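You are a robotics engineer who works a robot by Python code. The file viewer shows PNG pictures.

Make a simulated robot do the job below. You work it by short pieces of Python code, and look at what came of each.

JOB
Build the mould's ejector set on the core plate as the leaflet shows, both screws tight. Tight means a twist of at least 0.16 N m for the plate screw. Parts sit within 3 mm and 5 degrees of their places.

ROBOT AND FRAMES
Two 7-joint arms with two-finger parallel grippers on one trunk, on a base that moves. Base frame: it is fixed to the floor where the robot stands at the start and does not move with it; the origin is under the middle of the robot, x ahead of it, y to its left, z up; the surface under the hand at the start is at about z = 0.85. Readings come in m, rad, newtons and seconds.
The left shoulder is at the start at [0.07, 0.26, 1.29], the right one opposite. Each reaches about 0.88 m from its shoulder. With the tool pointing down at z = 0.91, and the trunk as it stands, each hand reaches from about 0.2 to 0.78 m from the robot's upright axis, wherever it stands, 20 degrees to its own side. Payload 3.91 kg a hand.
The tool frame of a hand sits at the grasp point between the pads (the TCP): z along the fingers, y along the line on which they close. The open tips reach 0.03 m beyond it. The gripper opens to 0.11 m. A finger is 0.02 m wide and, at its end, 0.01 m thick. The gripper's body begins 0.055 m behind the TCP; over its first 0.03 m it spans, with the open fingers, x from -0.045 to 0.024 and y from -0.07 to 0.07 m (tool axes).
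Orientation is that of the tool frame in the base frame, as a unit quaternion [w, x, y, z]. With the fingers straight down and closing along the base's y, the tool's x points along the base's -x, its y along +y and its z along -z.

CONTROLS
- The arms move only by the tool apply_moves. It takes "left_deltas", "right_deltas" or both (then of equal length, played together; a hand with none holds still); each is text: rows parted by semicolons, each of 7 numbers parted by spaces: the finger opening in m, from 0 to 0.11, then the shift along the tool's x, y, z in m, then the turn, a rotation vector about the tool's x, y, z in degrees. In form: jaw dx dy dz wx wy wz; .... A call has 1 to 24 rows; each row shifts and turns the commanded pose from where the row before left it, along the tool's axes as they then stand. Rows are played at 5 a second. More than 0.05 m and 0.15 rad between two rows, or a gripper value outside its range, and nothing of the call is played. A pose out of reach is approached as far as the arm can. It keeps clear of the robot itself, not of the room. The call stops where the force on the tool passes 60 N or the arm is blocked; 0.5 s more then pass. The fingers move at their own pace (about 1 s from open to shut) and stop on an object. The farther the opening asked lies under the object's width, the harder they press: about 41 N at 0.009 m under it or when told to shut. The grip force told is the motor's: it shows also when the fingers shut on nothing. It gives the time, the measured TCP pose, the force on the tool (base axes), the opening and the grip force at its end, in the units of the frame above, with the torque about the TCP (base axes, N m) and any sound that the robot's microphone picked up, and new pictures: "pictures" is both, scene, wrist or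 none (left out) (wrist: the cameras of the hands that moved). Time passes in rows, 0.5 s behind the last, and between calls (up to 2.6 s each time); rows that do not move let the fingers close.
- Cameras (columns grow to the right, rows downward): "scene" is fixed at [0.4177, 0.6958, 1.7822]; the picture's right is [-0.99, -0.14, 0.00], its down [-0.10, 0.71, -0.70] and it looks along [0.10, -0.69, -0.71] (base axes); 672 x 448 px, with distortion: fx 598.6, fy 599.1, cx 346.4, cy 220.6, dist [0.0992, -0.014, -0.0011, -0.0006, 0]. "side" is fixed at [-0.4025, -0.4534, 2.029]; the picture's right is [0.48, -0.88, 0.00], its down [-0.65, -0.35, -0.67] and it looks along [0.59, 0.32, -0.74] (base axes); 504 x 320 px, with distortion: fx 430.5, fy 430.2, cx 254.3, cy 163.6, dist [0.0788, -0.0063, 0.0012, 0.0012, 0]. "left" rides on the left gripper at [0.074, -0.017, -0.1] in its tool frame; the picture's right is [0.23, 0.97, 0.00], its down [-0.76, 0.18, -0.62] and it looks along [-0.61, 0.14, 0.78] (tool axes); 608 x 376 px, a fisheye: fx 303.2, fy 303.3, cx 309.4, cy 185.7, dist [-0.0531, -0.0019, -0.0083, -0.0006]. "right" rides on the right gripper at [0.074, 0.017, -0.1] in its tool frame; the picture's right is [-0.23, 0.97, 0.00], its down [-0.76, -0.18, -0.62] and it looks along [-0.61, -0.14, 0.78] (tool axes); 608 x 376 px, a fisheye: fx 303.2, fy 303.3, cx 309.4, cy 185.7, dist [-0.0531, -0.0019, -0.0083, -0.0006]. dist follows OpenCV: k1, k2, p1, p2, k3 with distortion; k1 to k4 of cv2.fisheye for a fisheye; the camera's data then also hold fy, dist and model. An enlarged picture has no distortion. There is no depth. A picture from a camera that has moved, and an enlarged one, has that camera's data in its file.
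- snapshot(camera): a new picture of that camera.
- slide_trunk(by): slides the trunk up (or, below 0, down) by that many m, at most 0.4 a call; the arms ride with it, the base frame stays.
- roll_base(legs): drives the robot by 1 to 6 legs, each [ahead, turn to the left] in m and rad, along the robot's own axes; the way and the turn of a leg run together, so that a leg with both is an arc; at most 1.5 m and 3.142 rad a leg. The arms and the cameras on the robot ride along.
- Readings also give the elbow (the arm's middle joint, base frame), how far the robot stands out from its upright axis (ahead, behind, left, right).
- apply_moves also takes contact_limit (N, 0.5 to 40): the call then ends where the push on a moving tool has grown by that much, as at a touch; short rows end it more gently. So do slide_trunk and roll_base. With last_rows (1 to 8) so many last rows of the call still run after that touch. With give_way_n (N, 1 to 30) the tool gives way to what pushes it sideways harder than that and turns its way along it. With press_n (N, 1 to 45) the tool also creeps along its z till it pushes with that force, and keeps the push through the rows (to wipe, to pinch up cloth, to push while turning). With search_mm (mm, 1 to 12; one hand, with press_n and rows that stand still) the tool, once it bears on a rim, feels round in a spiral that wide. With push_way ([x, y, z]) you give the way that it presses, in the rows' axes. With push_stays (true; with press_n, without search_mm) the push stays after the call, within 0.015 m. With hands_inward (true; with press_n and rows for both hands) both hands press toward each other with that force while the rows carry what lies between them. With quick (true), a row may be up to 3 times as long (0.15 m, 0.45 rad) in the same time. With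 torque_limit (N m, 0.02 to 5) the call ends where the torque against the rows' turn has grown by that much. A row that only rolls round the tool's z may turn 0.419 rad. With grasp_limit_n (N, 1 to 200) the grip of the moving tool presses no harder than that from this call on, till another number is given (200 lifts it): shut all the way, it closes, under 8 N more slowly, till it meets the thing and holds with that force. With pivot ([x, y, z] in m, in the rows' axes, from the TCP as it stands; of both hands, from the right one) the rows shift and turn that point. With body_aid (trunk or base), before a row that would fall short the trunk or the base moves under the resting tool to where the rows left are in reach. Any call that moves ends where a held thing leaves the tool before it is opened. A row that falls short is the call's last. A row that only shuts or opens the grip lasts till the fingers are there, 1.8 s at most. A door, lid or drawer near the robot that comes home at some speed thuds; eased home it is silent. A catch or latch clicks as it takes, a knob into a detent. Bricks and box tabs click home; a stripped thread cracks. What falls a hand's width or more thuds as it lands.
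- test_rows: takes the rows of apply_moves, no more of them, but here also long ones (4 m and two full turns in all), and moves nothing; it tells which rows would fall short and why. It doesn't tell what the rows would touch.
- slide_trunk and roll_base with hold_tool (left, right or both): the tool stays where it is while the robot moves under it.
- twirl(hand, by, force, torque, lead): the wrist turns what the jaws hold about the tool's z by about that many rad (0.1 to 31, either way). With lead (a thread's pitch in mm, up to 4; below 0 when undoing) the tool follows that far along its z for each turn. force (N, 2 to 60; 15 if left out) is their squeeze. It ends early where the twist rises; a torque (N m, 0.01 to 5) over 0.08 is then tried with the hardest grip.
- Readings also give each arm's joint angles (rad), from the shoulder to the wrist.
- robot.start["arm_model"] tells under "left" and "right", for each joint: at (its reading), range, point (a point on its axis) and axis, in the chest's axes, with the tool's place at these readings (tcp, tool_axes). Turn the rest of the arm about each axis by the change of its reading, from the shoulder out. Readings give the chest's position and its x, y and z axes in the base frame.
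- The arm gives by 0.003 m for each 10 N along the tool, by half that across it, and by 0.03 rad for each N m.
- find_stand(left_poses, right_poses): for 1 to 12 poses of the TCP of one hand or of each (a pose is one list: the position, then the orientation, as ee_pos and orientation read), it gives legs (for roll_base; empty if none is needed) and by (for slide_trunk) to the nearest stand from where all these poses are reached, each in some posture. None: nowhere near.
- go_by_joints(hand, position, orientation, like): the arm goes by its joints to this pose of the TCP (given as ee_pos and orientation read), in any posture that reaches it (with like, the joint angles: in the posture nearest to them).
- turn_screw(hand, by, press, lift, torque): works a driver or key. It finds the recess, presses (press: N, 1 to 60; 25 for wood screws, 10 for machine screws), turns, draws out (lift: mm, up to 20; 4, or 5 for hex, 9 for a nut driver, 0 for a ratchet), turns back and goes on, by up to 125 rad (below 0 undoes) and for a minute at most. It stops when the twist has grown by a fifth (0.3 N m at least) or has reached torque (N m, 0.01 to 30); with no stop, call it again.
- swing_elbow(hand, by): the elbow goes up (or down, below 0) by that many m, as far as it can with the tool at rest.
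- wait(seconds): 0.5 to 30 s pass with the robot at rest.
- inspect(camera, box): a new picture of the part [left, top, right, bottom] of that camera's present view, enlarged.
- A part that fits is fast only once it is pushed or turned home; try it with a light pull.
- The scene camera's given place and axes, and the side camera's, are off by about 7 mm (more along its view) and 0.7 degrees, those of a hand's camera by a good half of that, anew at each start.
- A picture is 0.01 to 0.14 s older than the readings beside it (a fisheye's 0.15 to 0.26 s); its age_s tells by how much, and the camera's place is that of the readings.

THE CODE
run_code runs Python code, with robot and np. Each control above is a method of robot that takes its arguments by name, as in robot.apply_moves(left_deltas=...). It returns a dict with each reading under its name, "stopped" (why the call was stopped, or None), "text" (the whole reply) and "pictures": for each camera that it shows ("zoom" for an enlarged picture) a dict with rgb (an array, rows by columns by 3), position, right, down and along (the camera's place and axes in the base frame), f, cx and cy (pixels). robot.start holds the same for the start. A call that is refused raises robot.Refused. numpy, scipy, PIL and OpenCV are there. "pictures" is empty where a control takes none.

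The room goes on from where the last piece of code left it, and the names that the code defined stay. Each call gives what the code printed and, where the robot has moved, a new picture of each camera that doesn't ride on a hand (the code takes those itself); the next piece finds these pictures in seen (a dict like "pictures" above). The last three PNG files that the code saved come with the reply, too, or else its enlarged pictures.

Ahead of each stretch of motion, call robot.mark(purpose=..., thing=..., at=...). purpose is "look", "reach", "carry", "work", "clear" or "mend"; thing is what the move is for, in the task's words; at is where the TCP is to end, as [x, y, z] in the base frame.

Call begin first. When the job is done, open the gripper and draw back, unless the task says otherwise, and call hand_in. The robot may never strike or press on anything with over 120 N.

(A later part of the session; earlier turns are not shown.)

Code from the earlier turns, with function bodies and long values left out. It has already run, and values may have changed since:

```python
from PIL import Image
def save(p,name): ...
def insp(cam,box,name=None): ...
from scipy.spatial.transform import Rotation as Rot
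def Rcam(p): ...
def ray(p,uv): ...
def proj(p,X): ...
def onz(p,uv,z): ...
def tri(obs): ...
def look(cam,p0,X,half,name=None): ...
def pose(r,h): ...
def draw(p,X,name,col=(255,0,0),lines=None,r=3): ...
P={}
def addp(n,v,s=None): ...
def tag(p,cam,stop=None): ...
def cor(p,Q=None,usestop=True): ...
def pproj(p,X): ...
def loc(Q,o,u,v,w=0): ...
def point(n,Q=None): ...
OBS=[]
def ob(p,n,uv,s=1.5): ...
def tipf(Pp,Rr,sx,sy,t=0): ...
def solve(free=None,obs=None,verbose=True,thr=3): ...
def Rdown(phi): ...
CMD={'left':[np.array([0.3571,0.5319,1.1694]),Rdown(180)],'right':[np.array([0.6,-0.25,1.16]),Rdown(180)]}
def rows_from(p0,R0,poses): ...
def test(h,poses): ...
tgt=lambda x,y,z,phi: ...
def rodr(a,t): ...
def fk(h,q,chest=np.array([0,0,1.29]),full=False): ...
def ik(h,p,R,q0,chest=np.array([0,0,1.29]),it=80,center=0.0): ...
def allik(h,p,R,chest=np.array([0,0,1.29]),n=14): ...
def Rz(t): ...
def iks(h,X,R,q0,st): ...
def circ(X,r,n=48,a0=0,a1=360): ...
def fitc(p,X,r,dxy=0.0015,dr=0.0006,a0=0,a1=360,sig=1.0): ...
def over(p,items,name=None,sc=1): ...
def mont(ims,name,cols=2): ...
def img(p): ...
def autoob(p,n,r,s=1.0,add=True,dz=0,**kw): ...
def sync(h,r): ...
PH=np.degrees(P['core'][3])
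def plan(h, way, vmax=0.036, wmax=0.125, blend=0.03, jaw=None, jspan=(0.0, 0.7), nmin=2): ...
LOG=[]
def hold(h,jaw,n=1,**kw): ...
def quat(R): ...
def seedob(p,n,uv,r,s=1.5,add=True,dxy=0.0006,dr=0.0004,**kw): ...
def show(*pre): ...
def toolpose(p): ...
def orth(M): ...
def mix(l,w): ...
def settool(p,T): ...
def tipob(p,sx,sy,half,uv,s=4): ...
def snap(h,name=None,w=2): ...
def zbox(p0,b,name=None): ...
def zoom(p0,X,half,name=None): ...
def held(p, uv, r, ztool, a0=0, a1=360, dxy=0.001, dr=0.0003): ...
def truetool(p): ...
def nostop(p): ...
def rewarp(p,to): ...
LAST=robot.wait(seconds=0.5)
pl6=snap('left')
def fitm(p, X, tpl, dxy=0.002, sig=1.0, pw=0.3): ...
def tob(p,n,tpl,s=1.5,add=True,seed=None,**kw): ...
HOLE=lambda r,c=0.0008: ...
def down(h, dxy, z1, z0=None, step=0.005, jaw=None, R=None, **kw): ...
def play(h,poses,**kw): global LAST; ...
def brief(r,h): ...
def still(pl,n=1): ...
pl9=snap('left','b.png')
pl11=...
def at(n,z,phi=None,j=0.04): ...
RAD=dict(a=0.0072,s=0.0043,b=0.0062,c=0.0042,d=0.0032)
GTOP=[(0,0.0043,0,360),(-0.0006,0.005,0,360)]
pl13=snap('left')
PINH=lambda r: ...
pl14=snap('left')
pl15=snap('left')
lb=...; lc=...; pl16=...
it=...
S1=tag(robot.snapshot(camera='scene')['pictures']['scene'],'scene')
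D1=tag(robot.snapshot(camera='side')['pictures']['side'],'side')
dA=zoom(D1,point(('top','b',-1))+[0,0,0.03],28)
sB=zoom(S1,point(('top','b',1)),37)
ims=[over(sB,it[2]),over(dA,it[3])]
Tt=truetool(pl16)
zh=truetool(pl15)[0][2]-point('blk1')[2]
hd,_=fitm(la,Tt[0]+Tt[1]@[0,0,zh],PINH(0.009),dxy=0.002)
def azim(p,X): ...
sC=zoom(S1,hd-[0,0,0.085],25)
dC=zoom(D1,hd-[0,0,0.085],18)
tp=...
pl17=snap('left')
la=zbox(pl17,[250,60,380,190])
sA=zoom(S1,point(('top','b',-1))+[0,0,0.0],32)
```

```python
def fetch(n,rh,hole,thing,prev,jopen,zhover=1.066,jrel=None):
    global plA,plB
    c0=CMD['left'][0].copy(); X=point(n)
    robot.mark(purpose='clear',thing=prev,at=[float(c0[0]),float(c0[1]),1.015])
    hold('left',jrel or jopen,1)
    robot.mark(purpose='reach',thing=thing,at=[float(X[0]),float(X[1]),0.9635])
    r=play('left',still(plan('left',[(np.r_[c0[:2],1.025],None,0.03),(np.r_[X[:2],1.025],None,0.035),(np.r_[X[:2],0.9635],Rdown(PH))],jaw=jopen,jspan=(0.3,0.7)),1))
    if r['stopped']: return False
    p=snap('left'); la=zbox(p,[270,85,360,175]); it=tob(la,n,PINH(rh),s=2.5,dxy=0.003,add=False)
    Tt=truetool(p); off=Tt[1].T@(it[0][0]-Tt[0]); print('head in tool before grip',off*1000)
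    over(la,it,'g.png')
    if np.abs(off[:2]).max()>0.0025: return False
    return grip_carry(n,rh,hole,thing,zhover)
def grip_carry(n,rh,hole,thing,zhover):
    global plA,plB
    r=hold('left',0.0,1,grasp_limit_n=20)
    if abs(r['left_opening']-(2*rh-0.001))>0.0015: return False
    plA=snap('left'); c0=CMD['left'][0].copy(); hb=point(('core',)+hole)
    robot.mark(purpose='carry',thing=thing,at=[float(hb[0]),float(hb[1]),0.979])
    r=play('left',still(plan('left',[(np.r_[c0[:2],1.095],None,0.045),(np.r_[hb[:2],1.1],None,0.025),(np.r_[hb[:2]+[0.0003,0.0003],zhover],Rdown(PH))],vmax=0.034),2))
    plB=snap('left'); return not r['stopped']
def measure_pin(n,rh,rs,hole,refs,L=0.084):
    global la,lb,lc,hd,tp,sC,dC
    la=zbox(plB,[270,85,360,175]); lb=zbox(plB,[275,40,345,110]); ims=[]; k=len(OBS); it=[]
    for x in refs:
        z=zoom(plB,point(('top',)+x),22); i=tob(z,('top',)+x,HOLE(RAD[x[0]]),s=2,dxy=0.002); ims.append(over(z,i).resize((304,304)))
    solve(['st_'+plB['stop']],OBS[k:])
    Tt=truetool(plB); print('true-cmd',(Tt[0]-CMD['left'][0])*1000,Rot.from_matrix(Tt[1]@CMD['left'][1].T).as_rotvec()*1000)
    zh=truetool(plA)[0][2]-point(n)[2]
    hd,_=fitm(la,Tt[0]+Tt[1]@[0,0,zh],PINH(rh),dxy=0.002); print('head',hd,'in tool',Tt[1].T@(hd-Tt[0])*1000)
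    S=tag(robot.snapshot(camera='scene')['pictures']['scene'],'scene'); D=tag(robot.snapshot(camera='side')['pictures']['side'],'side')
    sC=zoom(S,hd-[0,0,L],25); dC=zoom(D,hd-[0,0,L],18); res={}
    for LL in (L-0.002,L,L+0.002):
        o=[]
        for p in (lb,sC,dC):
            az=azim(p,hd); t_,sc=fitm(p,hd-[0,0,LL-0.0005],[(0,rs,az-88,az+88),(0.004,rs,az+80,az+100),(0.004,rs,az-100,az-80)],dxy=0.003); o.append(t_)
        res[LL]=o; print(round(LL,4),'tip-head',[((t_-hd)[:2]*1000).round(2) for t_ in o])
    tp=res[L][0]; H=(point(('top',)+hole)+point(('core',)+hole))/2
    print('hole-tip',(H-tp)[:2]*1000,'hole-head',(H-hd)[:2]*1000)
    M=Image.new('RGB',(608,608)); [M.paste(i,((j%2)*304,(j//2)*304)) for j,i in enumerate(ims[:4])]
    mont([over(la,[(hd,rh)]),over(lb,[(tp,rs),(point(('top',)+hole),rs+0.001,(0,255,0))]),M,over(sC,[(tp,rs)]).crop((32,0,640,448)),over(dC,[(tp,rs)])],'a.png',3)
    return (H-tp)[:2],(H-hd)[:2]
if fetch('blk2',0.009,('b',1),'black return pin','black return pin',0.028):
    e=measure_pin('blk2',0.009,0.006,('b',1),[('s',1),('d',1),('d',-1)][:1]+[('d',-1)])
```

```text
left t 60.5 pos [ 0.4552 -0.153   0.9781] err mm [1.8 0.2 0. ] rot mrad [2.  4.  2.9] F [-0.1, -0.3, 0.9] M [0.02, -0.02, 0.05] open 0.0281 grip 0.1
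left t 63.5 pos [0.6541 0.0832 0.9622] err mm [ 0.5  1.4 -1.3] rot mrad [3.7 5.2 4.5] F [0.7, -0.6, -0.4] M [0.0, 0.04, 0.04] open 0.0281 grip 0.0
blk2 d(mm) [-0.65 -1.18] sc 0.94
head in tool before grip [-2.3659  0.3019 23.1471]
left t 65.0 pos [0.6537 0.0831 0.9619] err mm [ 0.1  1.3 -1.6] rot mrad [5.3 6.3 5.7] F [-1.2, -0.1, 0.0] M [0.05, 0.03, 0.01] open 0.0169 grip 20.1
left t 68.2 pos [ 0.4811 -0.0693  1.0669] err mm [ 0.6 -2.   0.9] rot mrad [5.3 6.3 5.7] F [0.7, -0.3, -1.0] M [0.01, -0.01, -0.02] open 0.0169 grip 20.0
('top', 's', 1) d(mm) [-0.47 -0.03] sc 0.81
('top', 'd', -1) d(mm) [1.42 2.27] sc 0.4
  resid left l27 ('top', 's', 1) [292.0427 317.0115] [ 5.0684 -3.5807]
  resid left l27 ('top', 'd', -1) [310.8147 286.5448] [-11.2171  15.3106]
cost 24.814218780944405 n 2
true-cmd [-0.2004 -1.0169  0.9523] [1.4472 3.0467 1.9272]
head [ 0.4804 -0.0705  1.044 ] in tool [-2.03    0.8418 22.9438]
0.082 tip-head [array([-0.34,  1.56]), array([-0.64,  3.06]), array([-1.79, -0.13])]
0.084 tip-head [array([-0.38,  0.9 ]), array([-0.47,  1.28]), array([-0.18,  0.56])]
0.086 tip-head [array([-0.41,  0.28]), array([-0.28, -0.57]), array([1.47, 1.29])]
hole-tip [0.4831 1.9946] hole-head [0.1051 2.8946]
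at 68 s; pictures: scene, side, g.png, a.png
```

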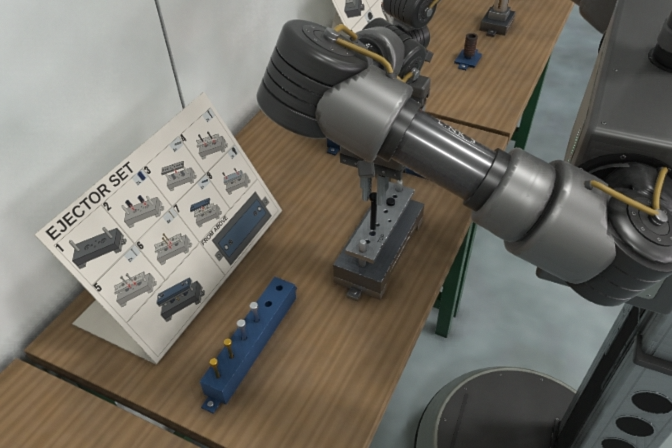

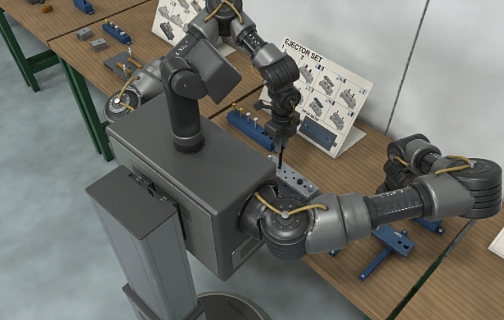

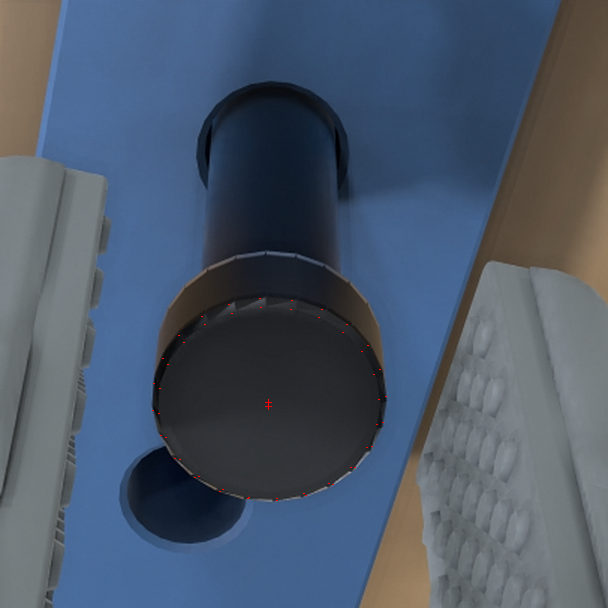

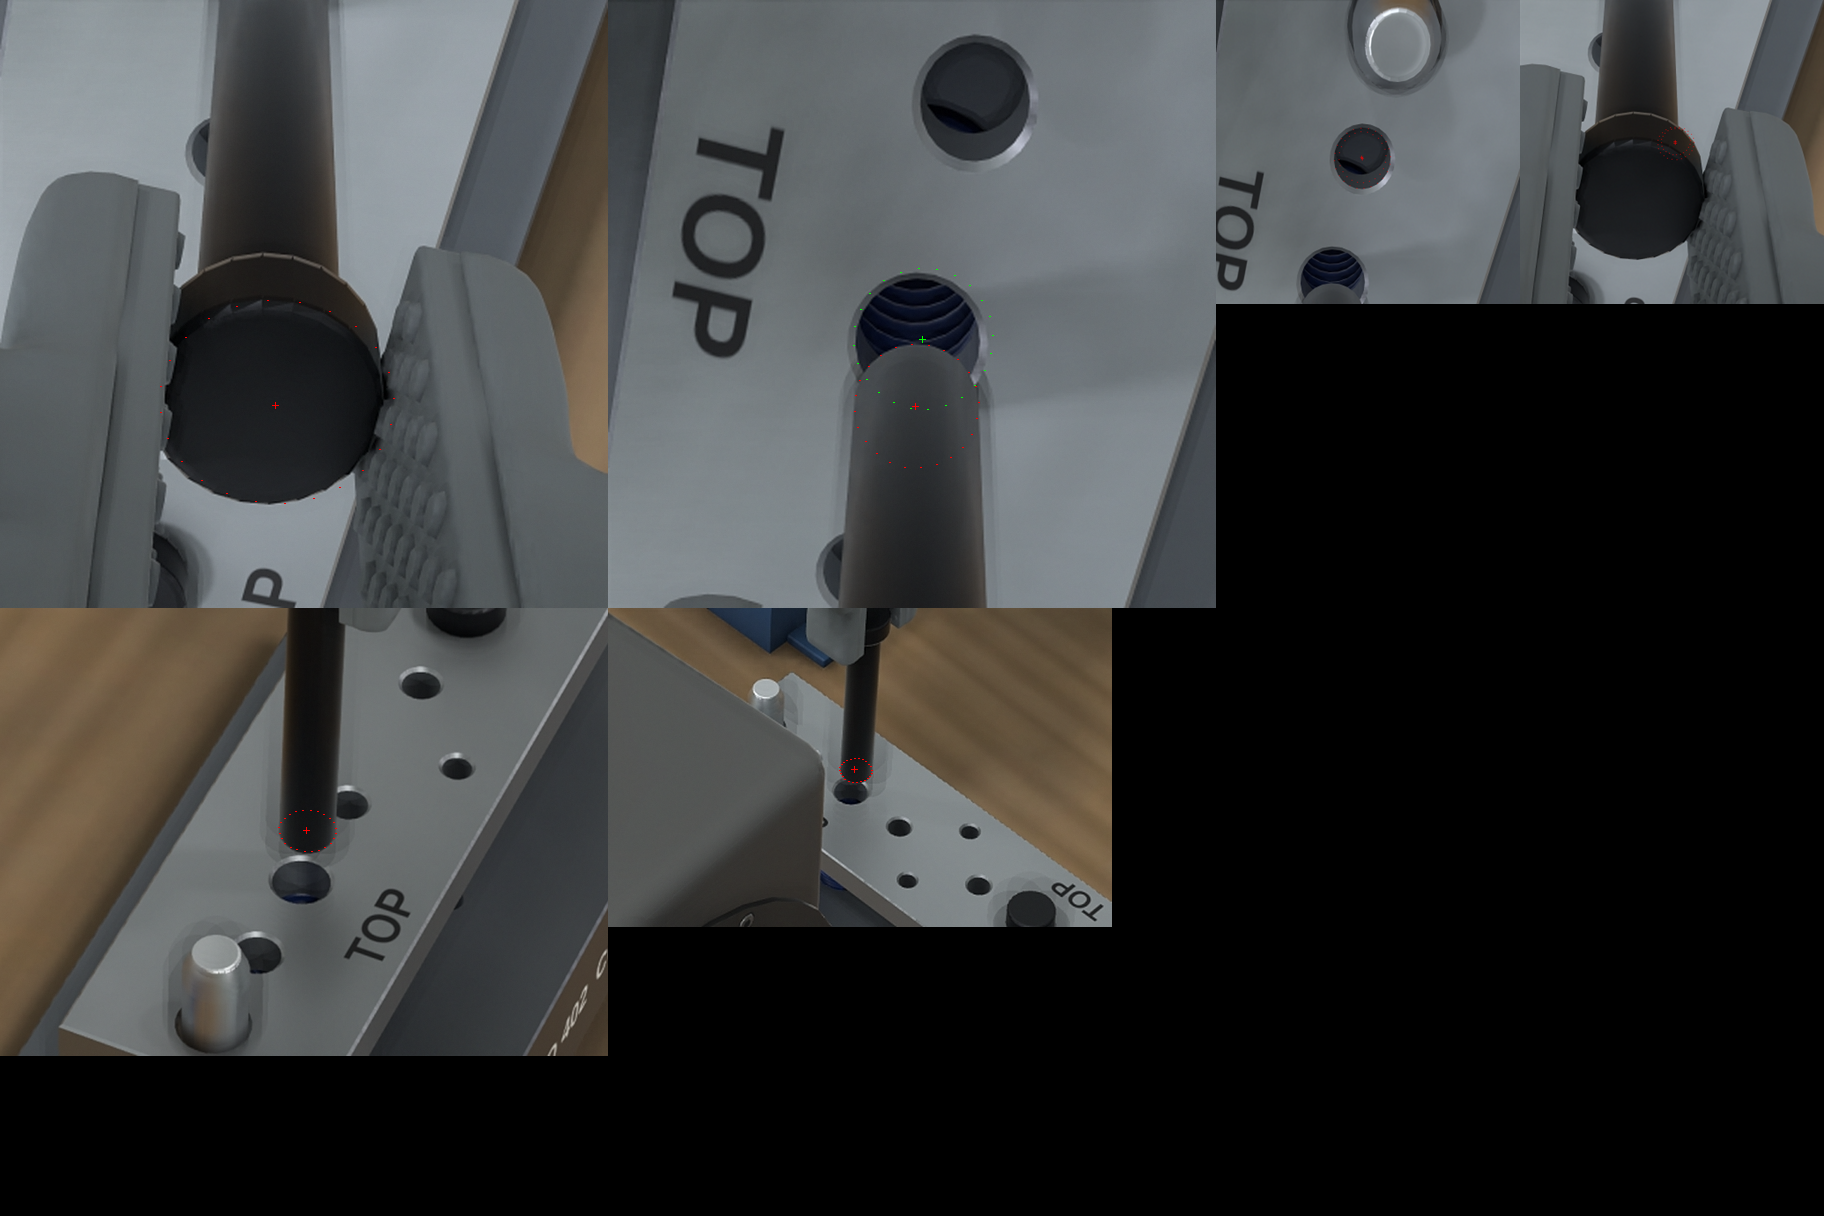

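```python
OBS[:]=[o for o in OBS if o[0].get('stop')!=plB['stop']]; P['st_'+plB['stop']]*=0
for h,cp,cR,r in LOG:
    if h!='left': continue
    p,R=fk('left',np.array(r['left_joint angles']),np.zeros(3)); C=orth(np.array(r['chest axes']).T); pe,Re=pose(r,'left')
    print(r['time'],'fk',((C@p+[0.0587,-0.0068,r['chest position'][2]]-cp)*1000).round(1),(Rot.from_matrix(C@R@cR.T).as_rotvec()*1000).round(1),'ee',((pe-cp)*1000).round(1),(Rot.from_matrix(Re@cR.T).as_rotvec()*1000).round(1),r['chest position'], bool(r['stopped']))
for p in (pl6,pl9,pl11,pl13,pl14,pl15,pl16,pl17,plA,plB): print(p['stop'],(Rot.from_matrix(p['raw'][1]@Rdown(PH).T).as_rotvec()*1000).round(1))
```

```text
8.1 fk [ 0.   0.6 -0.4] [ 0.6  1.2 -0.6] ee [0.1 0.3 1.4] [ 0.4  2.8 -4.3] [0.0581, -0.0082, 1.2893] False
9.5 fk [ 0.4  0.1 -0.8] [-1.   1.  -0.8] ee [0.5 0.4 1. ] [-4.   2.   0.1] [0.0581, -0.0082, 1.2893] False
12.9 fk [ 1.1 -0.7 -0.7] [-0.6  0.5 -2.3] ee [ 1.5 -2.2 -0.3] [ 0.   0.  -2.7] [0.0584, -0.0072, 1.2879] False
15.2 fk [ 0.6 -0.7 10.3] [-1.2 -1.9 -1.5] ee [ 1.2 -0.3 10.7] [ 1.2 -1.6 -1.6] [0.0587, -0.0067, 1.2879] True
16.9 fk [ 1.1 -0.3  0.9] [-1.6 -0.9 -0.9] ee [ 1.6 -0.9  0. ] [ 1.6  1.2 -2.7] [0.06, -0.0062, 1.2893] True
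17.4 fk [-0.7 -0.4  0.5] [-0.6  1.1 -1.7] ee [-0.  -1.  -0.2] [ 1.6  1.2 -2.7] [0.06, -0.0064, 1.2893] False
20.0 fk [-0.9  0.8  1.4] [ 0.5  1.6 -1.3] ee [-1.7  0.7  1.5] [ 0.4  2.8 -2.7] [0.0587, -0.0073, 1.2911] False
21.3 fk [-0.   0.   0.4] [-0.1 -0.2 -2.7] ee [-0.1 -0.5  0.5] [ 0.4  2.8 -2.7] [0.0575, -0.0069, 1.289] False
22.4 fk [-0.5  0.3 -0.3] [ 1.1  2.5 -2.6] ee [ 0.4 -0.5  0.3] [ 0.4  2.8 -2.7] [0.0575, -0.0068, 1.2891] False
25.4 fk [0.2 0.8 1.1] [ 0.5  1.7 -0.6] ee [ 0.2 -0.1  1.6] [1.6 1.2 2.9] [0.0573, -0.0067, 1.289] False
27.3 fk [0.4 0.3 0.8] [ 0.6  1.3 -2.2] ee [0.2 0.3 0. ] [ 1.6  1.2 -1.6] [0.0574, -0.0066, 1.2889] True
27.8 fk [0.6 0.2 0.7] [-0.1 -0.3 -2.2] ee [ 0.4  0.1 -0.2] [ 0.   0.  -1.6] [0.0575, -0.0069, 1.2889] False
31.2 fk [-1.1  0.6  0.4] [2.8 3.4 3.5] ee [-2.   0.1 -0.8] [0.4 2.8 5.7] [0.0576, -0.008, 1.2866] False
50.4 fk [-1.   1.8  0.3] [2.5 4.2 3.3] ee [-1.2  1.8  0.9] [0.9 5.6 5.7] [0.0593, -0.008, 1.2875] False
51.6 fk [0.1 1.3 0.2] [2.4 4.2 4.6] ee [-0.7  1.3  0.5] [3.7 5.2 5.7] [0.0592, -0.008, 1.2875] False
55.3 fk [0.4 0.3 0.8] [0.9 3.6 5.2] ee [ 0.2 -0.2 -1.1] [0.9 5.6 5.7] [0.0579, -0.0077, 1.2858] False
60.0 fk [ 0.7  0.1 -0.3] [3.4 4.6 3.8] ee [1.7 0.5 0. ] [2.  4.  2.9] [0.0593, -0.007, 1.2867] True
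60.5 fk [ 0.7  0.1 -0.3] [3.5 4.6 3.7] ee [1.8 0.2 0. ] [2.  4.  2.9] [0.0593, -0.0072, 1.2867] False
63.5 fk [ 1.1  3.  -2. ] [3.5 4.9 6.3] ee [ 0.5  1.4 -1.3] [3.7 5.2 4.5] [0.0583, -0.0071, 1.2878] False
65.0 fk [ 0.5  2.3 -2.6] [4.1 5.9 4.3] ee [ 0.1  1.3 -1.6] [5.3 6.3 5.7] [0.0585, -0.0071, 1.2878] False
68.2 fk [ 0.6 -1.1  0.9] [3.2 4.5 3.7] ee [ 0.6 -2.   0.9] [5.3 6.3 5.7] [0.059, -0.0065, 1.2875] False
l6 [-0.4  1.1 -0.1]
l10 [-0.5  0.5 -1.7]
l12 [ 0.3 -0.1 -0.3]
l20 [3.2 3.6 6.1]
l21 [2.7 4.2 4.5]
l22 [3.8 7.1 4.2]
l23 [2.9 4.4 5.9]
l24 [2.9 3.8 4. ]
l26 [4.2 6.2 5.2]
l27 [2.8 5.9 5.6]
at 68 s; pictures: none, as the robot has not moved
```

```python
CMD['left'][1]=Rot.from_rotvec([0.0032,0.0048,0.0046]).as_matrix()@CMD['left'][1]
CMD['left'][0]=CMD['left'][0]+[0.0005,-0.001,0.0006]
def fkpose(r,h):
    p,R=fk(h,np.array(r[h+'_joint angles']),np.zeros(3)); C=orth(np.array(r['chest axes']).T)
    return C@p+[0.0587,-0.0068,r['chest position'][2]],C@R
settool(plB,mix([CMD['left'],plB['raw'],pose(LAST,'left')],[3,1,1]))
plA['tool'][0][2]=0.9618
def measure_pin(n,rh,rs,hole,refs,L=0.084,zh=None):
    global la,lb,lc,hd,tp,sC,dC,TT
    la=zbox(plB,[270,85,360,175]); lb=zbox(plB,[275,40,345,110]); ims=[]; it=[]
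    OBS[:]=[o for o in OBS if o[0].get('stop')!=plB['stop']]; k=len(OBS); P['st_'+plB['stop']]*=0
    for x in refs:
        z=zoom(plB,point(x),22); i=tob(z,x,GTOP if x[1]=='g' else HOLE(RAD[x[1]]),s=2,dxy=0.002); ims.append(over(z,i).resize((304,304)))
    solve(['st_'+plB['stop']],OBS[k:])
    i=tob(lb,('top',)+hole,[(0,rs+0.001,PH-95,PH+95),(-0.0008,rs+0.0002,PH-95,PH+95)],s=2,dxy=0.0006)
    solve(['st_'+plB['stop']],OBS[k:])
    Tt=TT=truetool(plB); print('true-cmd',(Tt[0]-CMD['left'][0])*1000,Rot.from_matrix(Tt[1]@CMD['left'][1].T).as_rotvec()*1000)
    if zh is None: zh=truetool(plA)[0][2]-point(n)[2]
    hd,_=fitm(la,Tt[0]+Tt[1]@[0,0,zh],[(-0.0005,rh,PH+110,PH+250),(-0.0075,rh,PH-60,PH+60)],dxy=0.003); print('head',hd,'in tool',Tt[1].T@(hd-Tt[0])*1000)
    S=tag(robot.snapshot(camera='scene')['pictures']['scene'],'scene'); D=tag(robot.snapshot(camera='side')['pictures']['side'],'side')
    sC=zoom(S,hd-[0,0,L],25); dC=zoom(D,hd-[0,0,L],18); res={}
    for LL in (L-0.002,L,L+0.002):
        o=[]
        for p in (lb,sC,dC):
            az=azim(p,hd); t_,sc=fitm(p,hd-[0,0,LL-0.0005],[(0,rs,az-88,az+88),(0.004,rs,az+80,az+100),(0.004,rs,az-100,az-80)],dxy=0.003); o.append(t_)
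        res[LL]=o; print(round(LL,4),'tip-head',[((t_-hd)[:2]*1000).round(2) for t_ in o])
    tp=res[L][0]; H=point(('top',)+hole)
    print('hole-tip',(H-tp)[:2]*1000,'hole-head',(H-hd)[:2]*1000,'core hole - top hole',(point(('core',)+hole)-H)[:2]*1000)
    M=Image.new('RGB',(608,608)); [M.paste(i,((j%2)*304,(j//2)*304)) for j,i in enumerate(ims[:4])]
    mont([over(la,[(hd-[0,0,0.0005],rh),(hd-[0,0,0.0075],rh)]),over(lb,[(tp,rs),(point(('top',)+hole),rs+0.001,(0,255,0))]),M,over(sC,[(tp,rs)]).crop((32,0,640,448)),over(dC,[(tp,rs)])],'a.png',3)
measure_pin('blk2',0.009,0.006,('b',1),[('top','s',1),('core','g',1)])
```

```text
('top', 's', 1) d(mm) [-0.45 -0.31] sc 0.8
('core', 'g', 1) d(mm) [-0.04 -0.41] sc 0.75
cost 1.621415945014137 n 2
('top', 'b', 1) d(mm) [-0.25 -0.1 ] sc 1.29
cost 2.165590528209651 n 3
true-cmd [-0.0916 -0.1059 -0.2381] [0.6644 0.0826 0.8115]
head [ 0.4802 -0.0703  1.0443] in tool [-1.9981 -0.0075 22.0871]
0.082 tip-head [array([0.33, 1.76]), array([-0.42,  3.06]), array([-1.79, -0.51])]
0.084 tip-head [array([0.3 , 1.12]), array([-0.24,  1.28]), array([-0.18,  0.22])]
0.086 tip-head [array([0.24, 0.48]), array([-0.07, -0.57]), array([1.44, 0.93])]
hole-tip [0.3572 1.5482] hole-head [0.6572 2.6702] core hole - top hole [-0.6575 -0.0435]
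at 68 s; pictures: a.png
```

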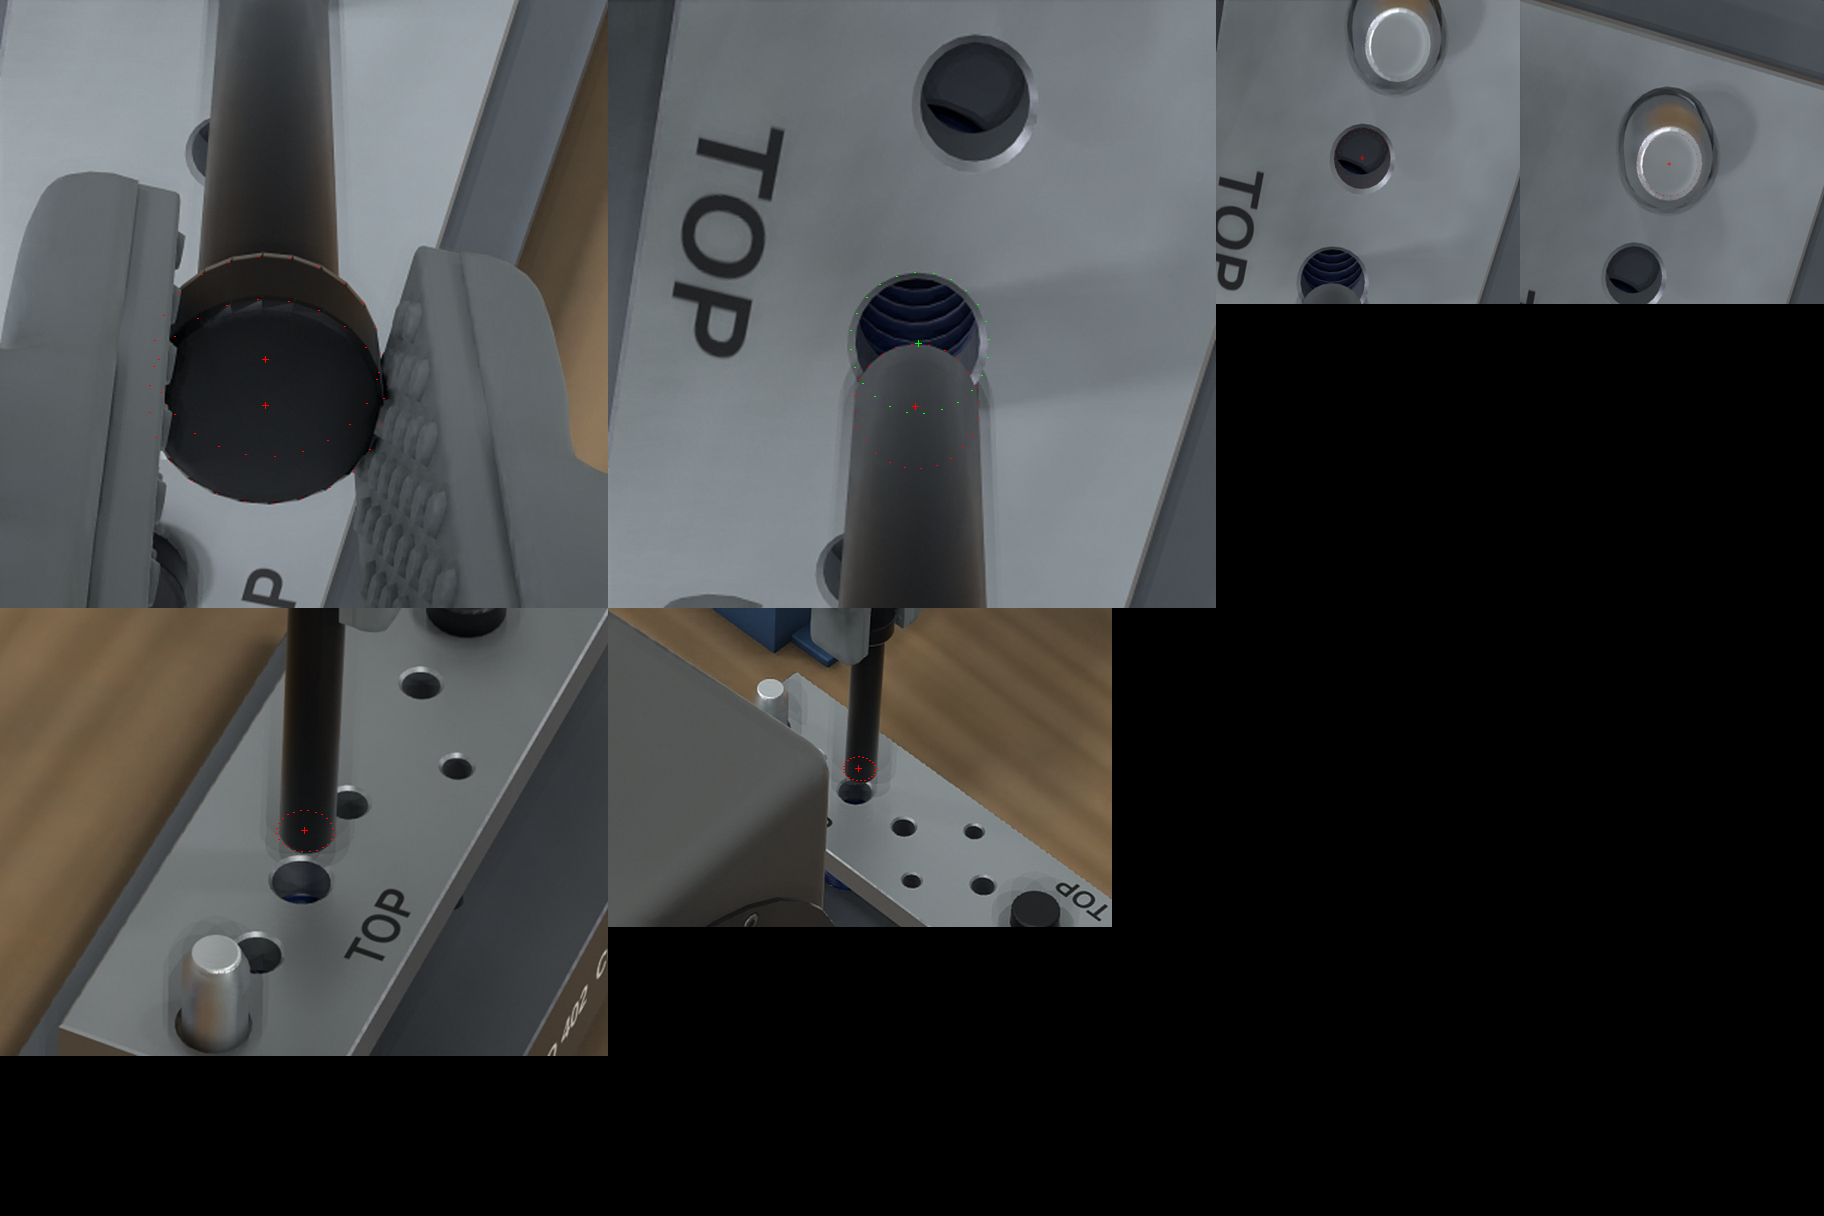

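```python
def insert(h,Tt,tip,head,H,zend,lean=None,gain=0.7,limit=7,step=0.005,yaw=None):
    lean=(tip-head)[:2] if lean is None else np.array(lean); L=head[2]-tip[2]
    w=np.array([-lean[1],lean[0],0])/L*gain       # turns the foot back under the head
    R=Rot.from_rotvec(w).as_matrix()@Tt[1]
    if yaw is not None:
        dy=np.radians(yaw)-np.arctan2(R[1,0],R[0,0]); R=Rz((dy+np.pi)%(2*np.pi)-np.pi)@R
    t=Tt[1].T@(tip-Tt[0]); xy=H[:2]-(R@t)[:2]
    off=(Tt[0]-CMD[h][0]); CMD[h]=[CMD[h][0]+0.6*off,orth(0.5*CMD[h][1]+0.5*Tt[1])]
    print('tilt fix mrad',w*1000,'shift mm',(xy-CMD[h][0][:2])*1000)
    return down(h,xy-CMD[h][0][:2],zend,z0=CMD[h][0][2]-0.003,step=step,R=R,contact_limit=limit)
H=point(('top','b',1))+[-0.0002,0,0]
r=insert('left',TT,tp,hd,H,0.9745,lean=[0.0001,0.0009],yaw=PH)
p=snap('left'); la=zbox(p,[250,60,380,190]); sA=zoom(S1,point(('top','b',1)),32)
mont([img(la),img(sA)],'a.png')
```

```text
tilt fix mrad [-7.5449  0.8383  0.    ] shift mm [0.2171 2.2998]
left t 72.8 pos [ 0.4811 -0.0654  0.9777] err mm [-0.   0.7  0. ] rot mrad [-5.9 -2.8 -4.3] F [1.1, -2.1, 0.9] M [0.02, 0.0, -0.01] open 0.0169 grip 19.7
    ["stopped in row 19 (left hand): the force on the tool changed by as much as was asked; the commanded pose now lies on the row's line, as far along as the tool got"]
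at 73 s; pictures: scene, side, a.png
```

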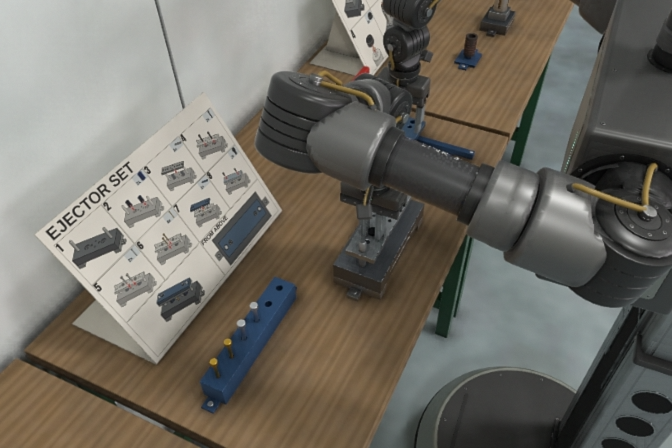

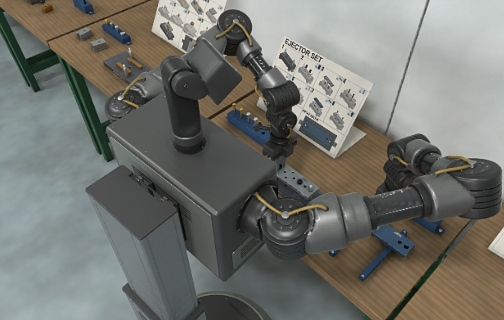

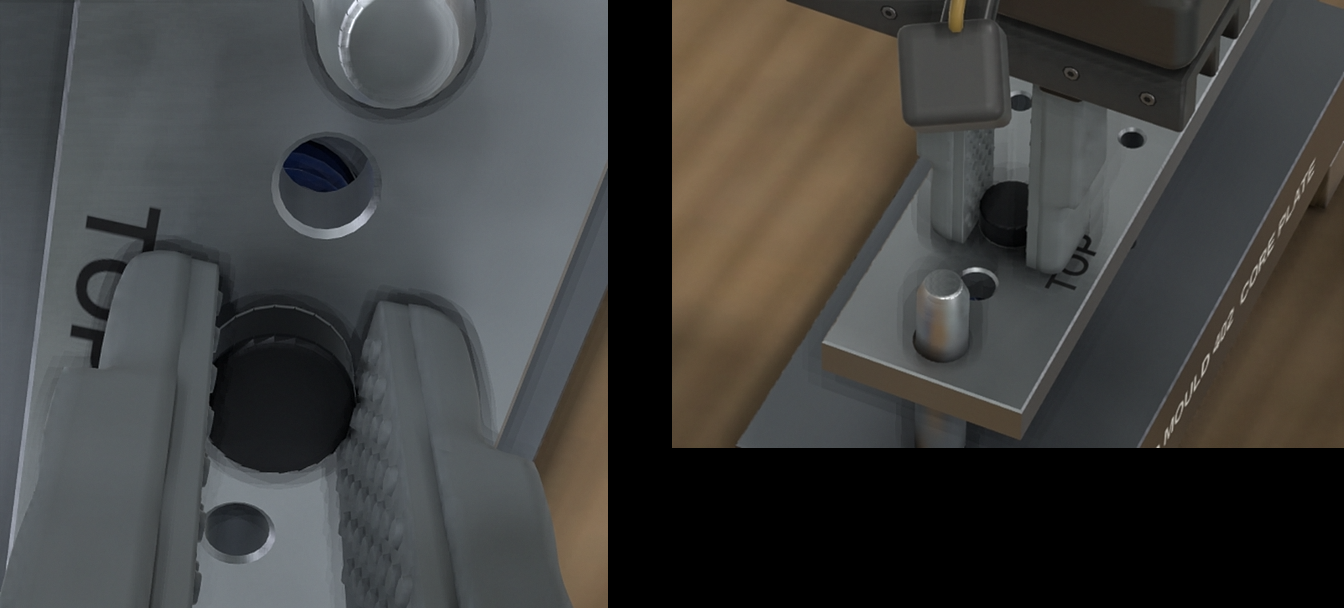

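```python
def trim(h,g=0.35):
    m=mix([pose(LAST,h),fkpose(LAST,h)],[1,1]); e=m[0]-CMD[h][0]; w=Rot.from_matrix(m[1]@CMD[h][1].T).as_rotvec()
    gw=0.7 if np.linalg.norm(w)>0.005 else g
    CMD[h]=[CMD[h][0]+g*e,Rot.from_rotvec(gw*w).as_matrix()@CMD[h][1]]
def fetch(n,rh,hole,thing,prev,jopen,zhover=1.066,jrel=None):
    c0=CMD['left'][0].copy(); X=point(n)
    robot.mark(purpose='clear',thing=prev,at=[float(c0[0]),float(c0[1]),1.015])
    hold('left',jrel or jopen,1); trim('left')
    robot.mark(purpose='reach',thing=thing,at=[float(X[0]),float(X[1]),0.9635])
    r=play('left',still(plan('left',[(np.r_[c0[:2],1.025],None,0.03),(np.r_[X[:2],1.025],Rdown(PH),0.035),(np.r_[X[:2],0.9635],Rdown(PH))],jaw=jopen,jspan=(0.3,0.7)),1))
    if r['stopped']: return False
    trim('left'); p=snap('left'); la=zbox(p,[270,85,360,175]); it=tob(la,n,PINH(rh),s=2.5,dxy=0.003,add=False)
    Tt=truetool(p); off=Tt[1].T@(it[0][0]-Tt[0]); print('head in tool before grip',off*1000)
    over(la,it,'g.png')
    if np.abs(off[:2]).max()>0.0025: return False
    return grip_carry(n,rh,hole,thing,zhover)
def grip_carry(n,rh,hole,thing,zhover):
    global plA,plB
    r=hold('left',0.0,1,grasp_limit_n=20)
    if abs(r['left_opening']-(2*rh-0.001))>0.0015: return False
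    plA=snap('left'); c0=CMD['left'][0].copy(); hb=point(('top',)+hole)
    robot.mark(purpose='carry',thing=thing,at=[float(hb[0]),float(hb[1]),0.979])
    r=play('left',still(plan('left',[(np.r_[c0[:2],1.1],None,0.045),(np.r_[hb[:2],1.1],None,0.025),(np.r_[hb[:2],zhover],Rdown(PH))],vmax=0.034),2))
    trim('left'); plB=snap('left'); return not r['stopped']
if fetch('sil1',0.007,('c',-1),'silver ejector pin','black return pin',0.024,zhover=1.069,jrel=0.027):
    measure_pin('sil1',0.007,0.004,('c',-1),[('top','c',1),('top','d',1),('top','d',-1)])
```

```text
left t 73.6 pos [ 0.4804 -0.0653  0.9787] err mm [-0.7  0.8  1. ] rot mrad [-3.1 -3.3 -2.7] F [0.3, 0.1, 0.8] M [0.06, -0.01, -0.01] open 0.0271 grip 0.1
left t 76.6 pos [0.6646 0.1174 0.9652] err mm [-1.3 -2.7  1.7] rot mrad [-2.4  3.2 -4.3] F [0.4, 0.7, -0.2] M [-0.01, 0.0, 0.0] open 0.025 grip 0.0
sil1 d(mm) [ 0.46 -0.28] sc 1.03
head in tool before grip [ 1.7439  1.109  24.7437]
left t 77.8 pos [0.6645 0.1172 0.9647] err mm [-1.  -2.1  0.5] rot mrad [2.2 1.  5.9] F [-0.2, 0.6, -0.3] M [0.03, 0.02, 0.02] open 0.0129 grip 19.6
left t 81.5 pos [ 0.4621 -0.1295  1.0679] err mm [ 0.9  0.1 -1.1] rot mrad [-0.7  4.4  5.7] F [0.3, 0.0, -0.5] M [-0.03, 0.0, 0.01] open 0.0129 grip 19.8
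('top', 'c', 1) d(mm) [-1.06 -0.13] sc 1.04
('top', 'd', 1) d(mm) [-1.05 -0.22] sc 0.96
('top', 'd', -1) d(mm) [-0.98 -0.12] sc 1.0
cost 1.620160862050958 n 3
('top', 'c', -1) d(mm) [0.06 0.04] sc 1.19
cost 1.671981439341149 n 4
true-cmd [ 0.7527  0.0684 -0.5501] [ 0.6141 -0.3707  0.9802]
head [ 0.4629 -0.1275  1.0437] in tool [ 2.0214  0.0327 24.5825]
0.082 tip-head [array([0.11, 0.4 ]), array([-0.28, -3.55]), array([-1.78, -0.68])]
0.084 tip-head [array([ 0.08, -0.24]), array([-0.53,  2.29]), array([-0.21, -0.08])]
0.086 tip-head [array([ 0.03, -0.87]), array([-0.49,  2.19]), array([1.41, 0.51])]
hole-tip [-1.7838 -1.8096] hole-head [-1.7028 -2.0466] core hole - top hole [-0.5542 -0.0761]
at 82 s; pictures: scene, side, g.png, a.png
```

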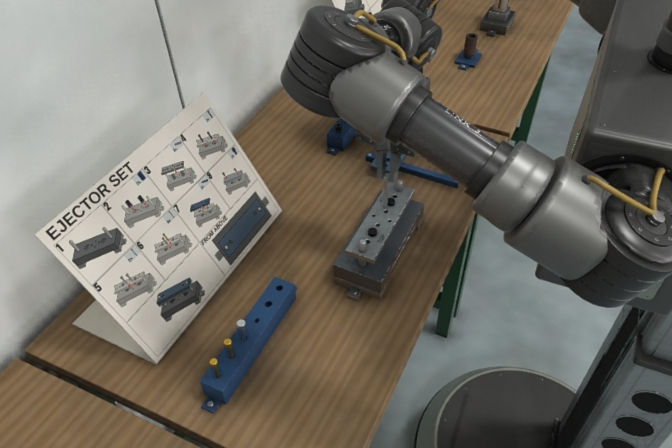

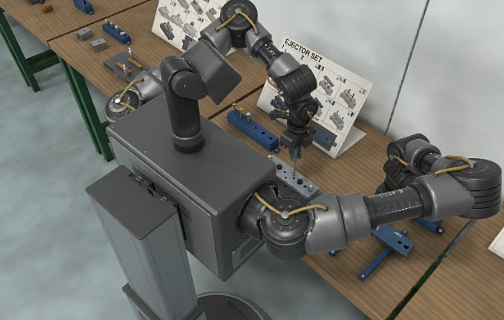

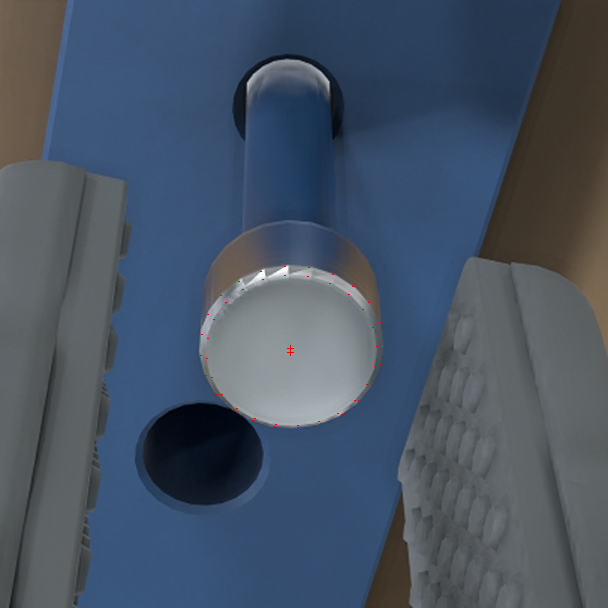

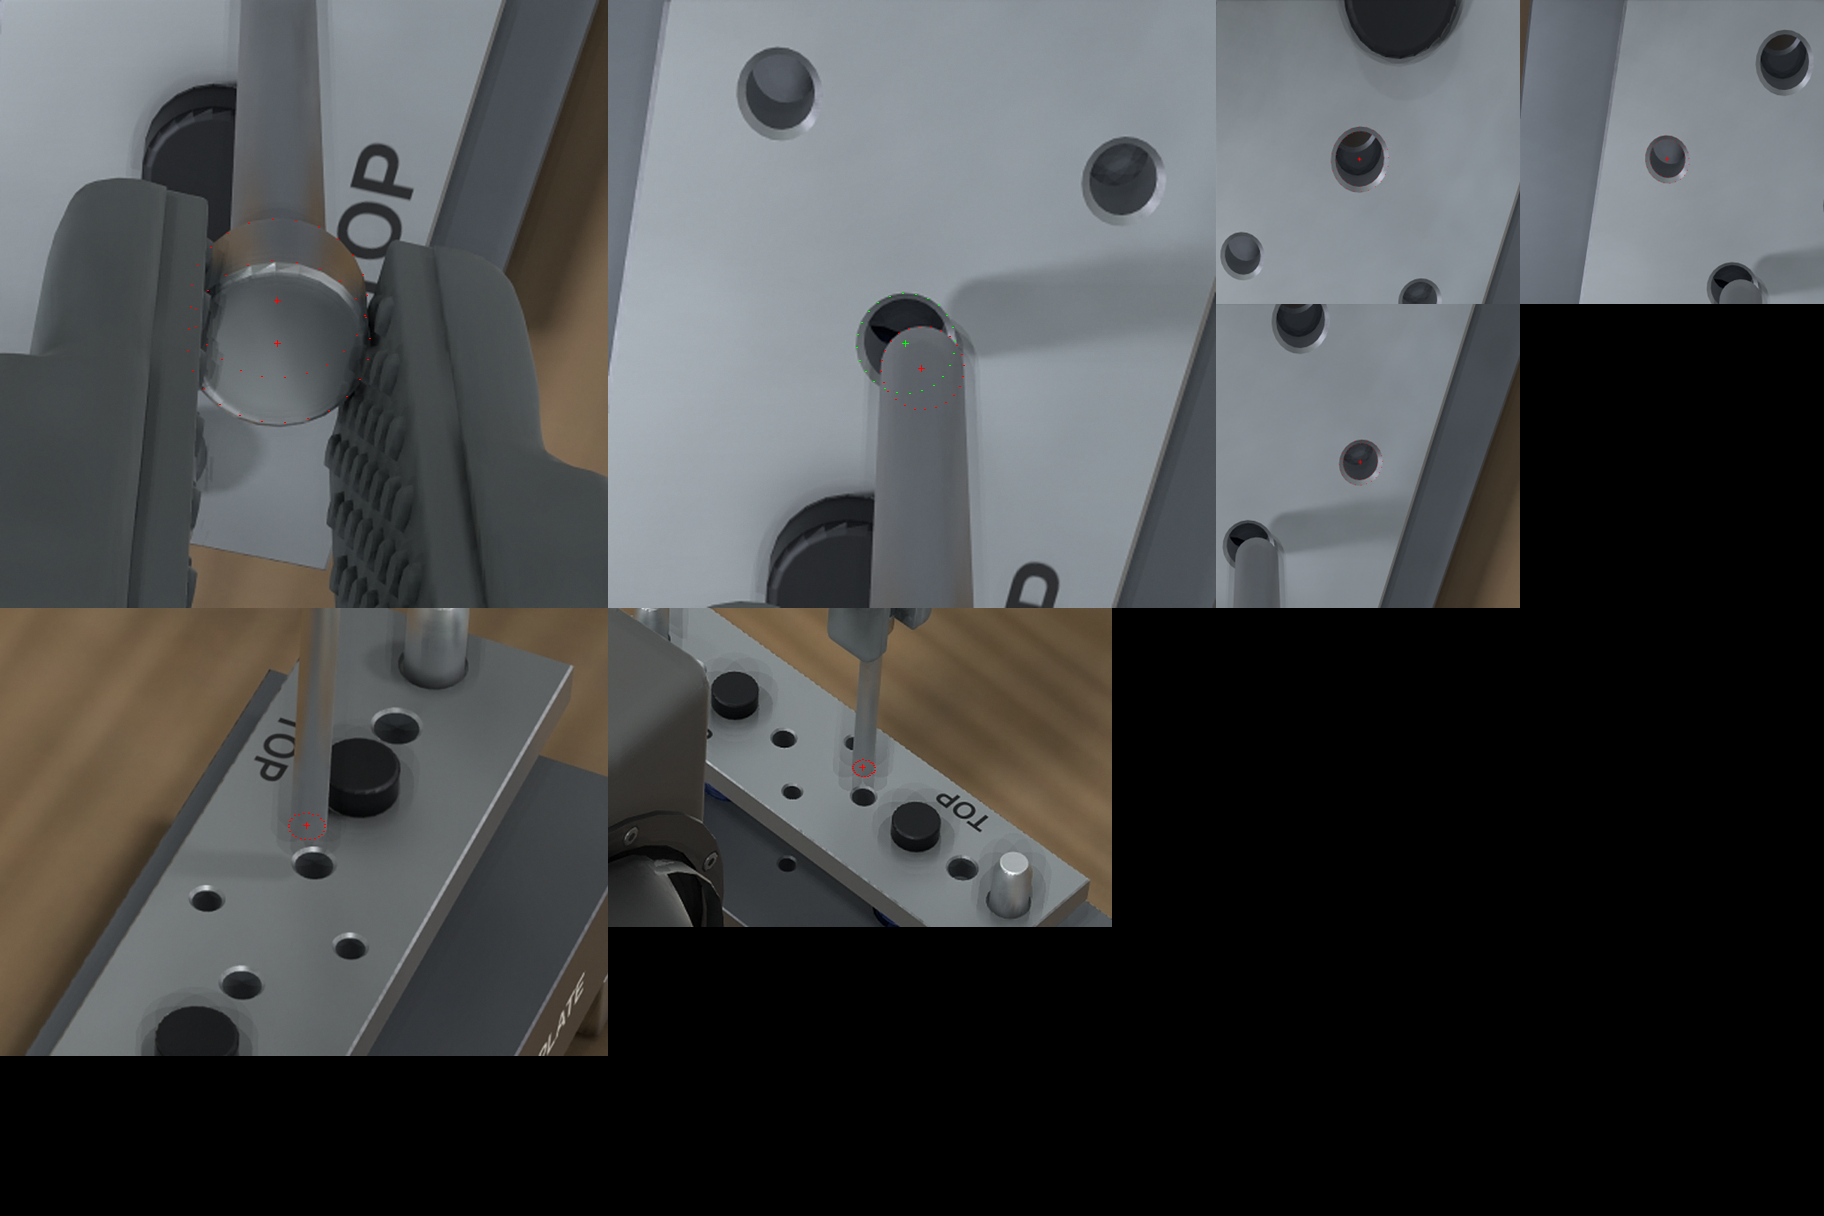

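```python
H=point(('top','c',-1))+[-0.0002,0,0]
r=insert('left',TT,tp,hd,H,0.977,lean=[0,-0.0001],limit=6)
p=snap('left'); la=zbox(p,[250,60,380,190]); sA=zoom(S1,point(('top','c',-1)),32)
mont([img(la),img(sA)],'a.png')
```

```text
tilt fix mrad [0.8383 0.     0.    ] shift mm [-1.6827 -1.8728]
left t 86.1 pos [ 0.4597 -0.132   0.9776] err mm [-0.7 -0.7  0. ] rot mrad [-2.7 -5.9 -1.5] F [0.8, -2.4, 0.3] M [-0.11, 0.01, 0.01] open 0.0125 grip 19.8
    ["stopped in row 19 (left hand): the force on the tool changed by as much as was asked; the commanded pose now lies on the row's line, as far along as the tool got"]
at 86 s; pictures: scene, side, a.png
```

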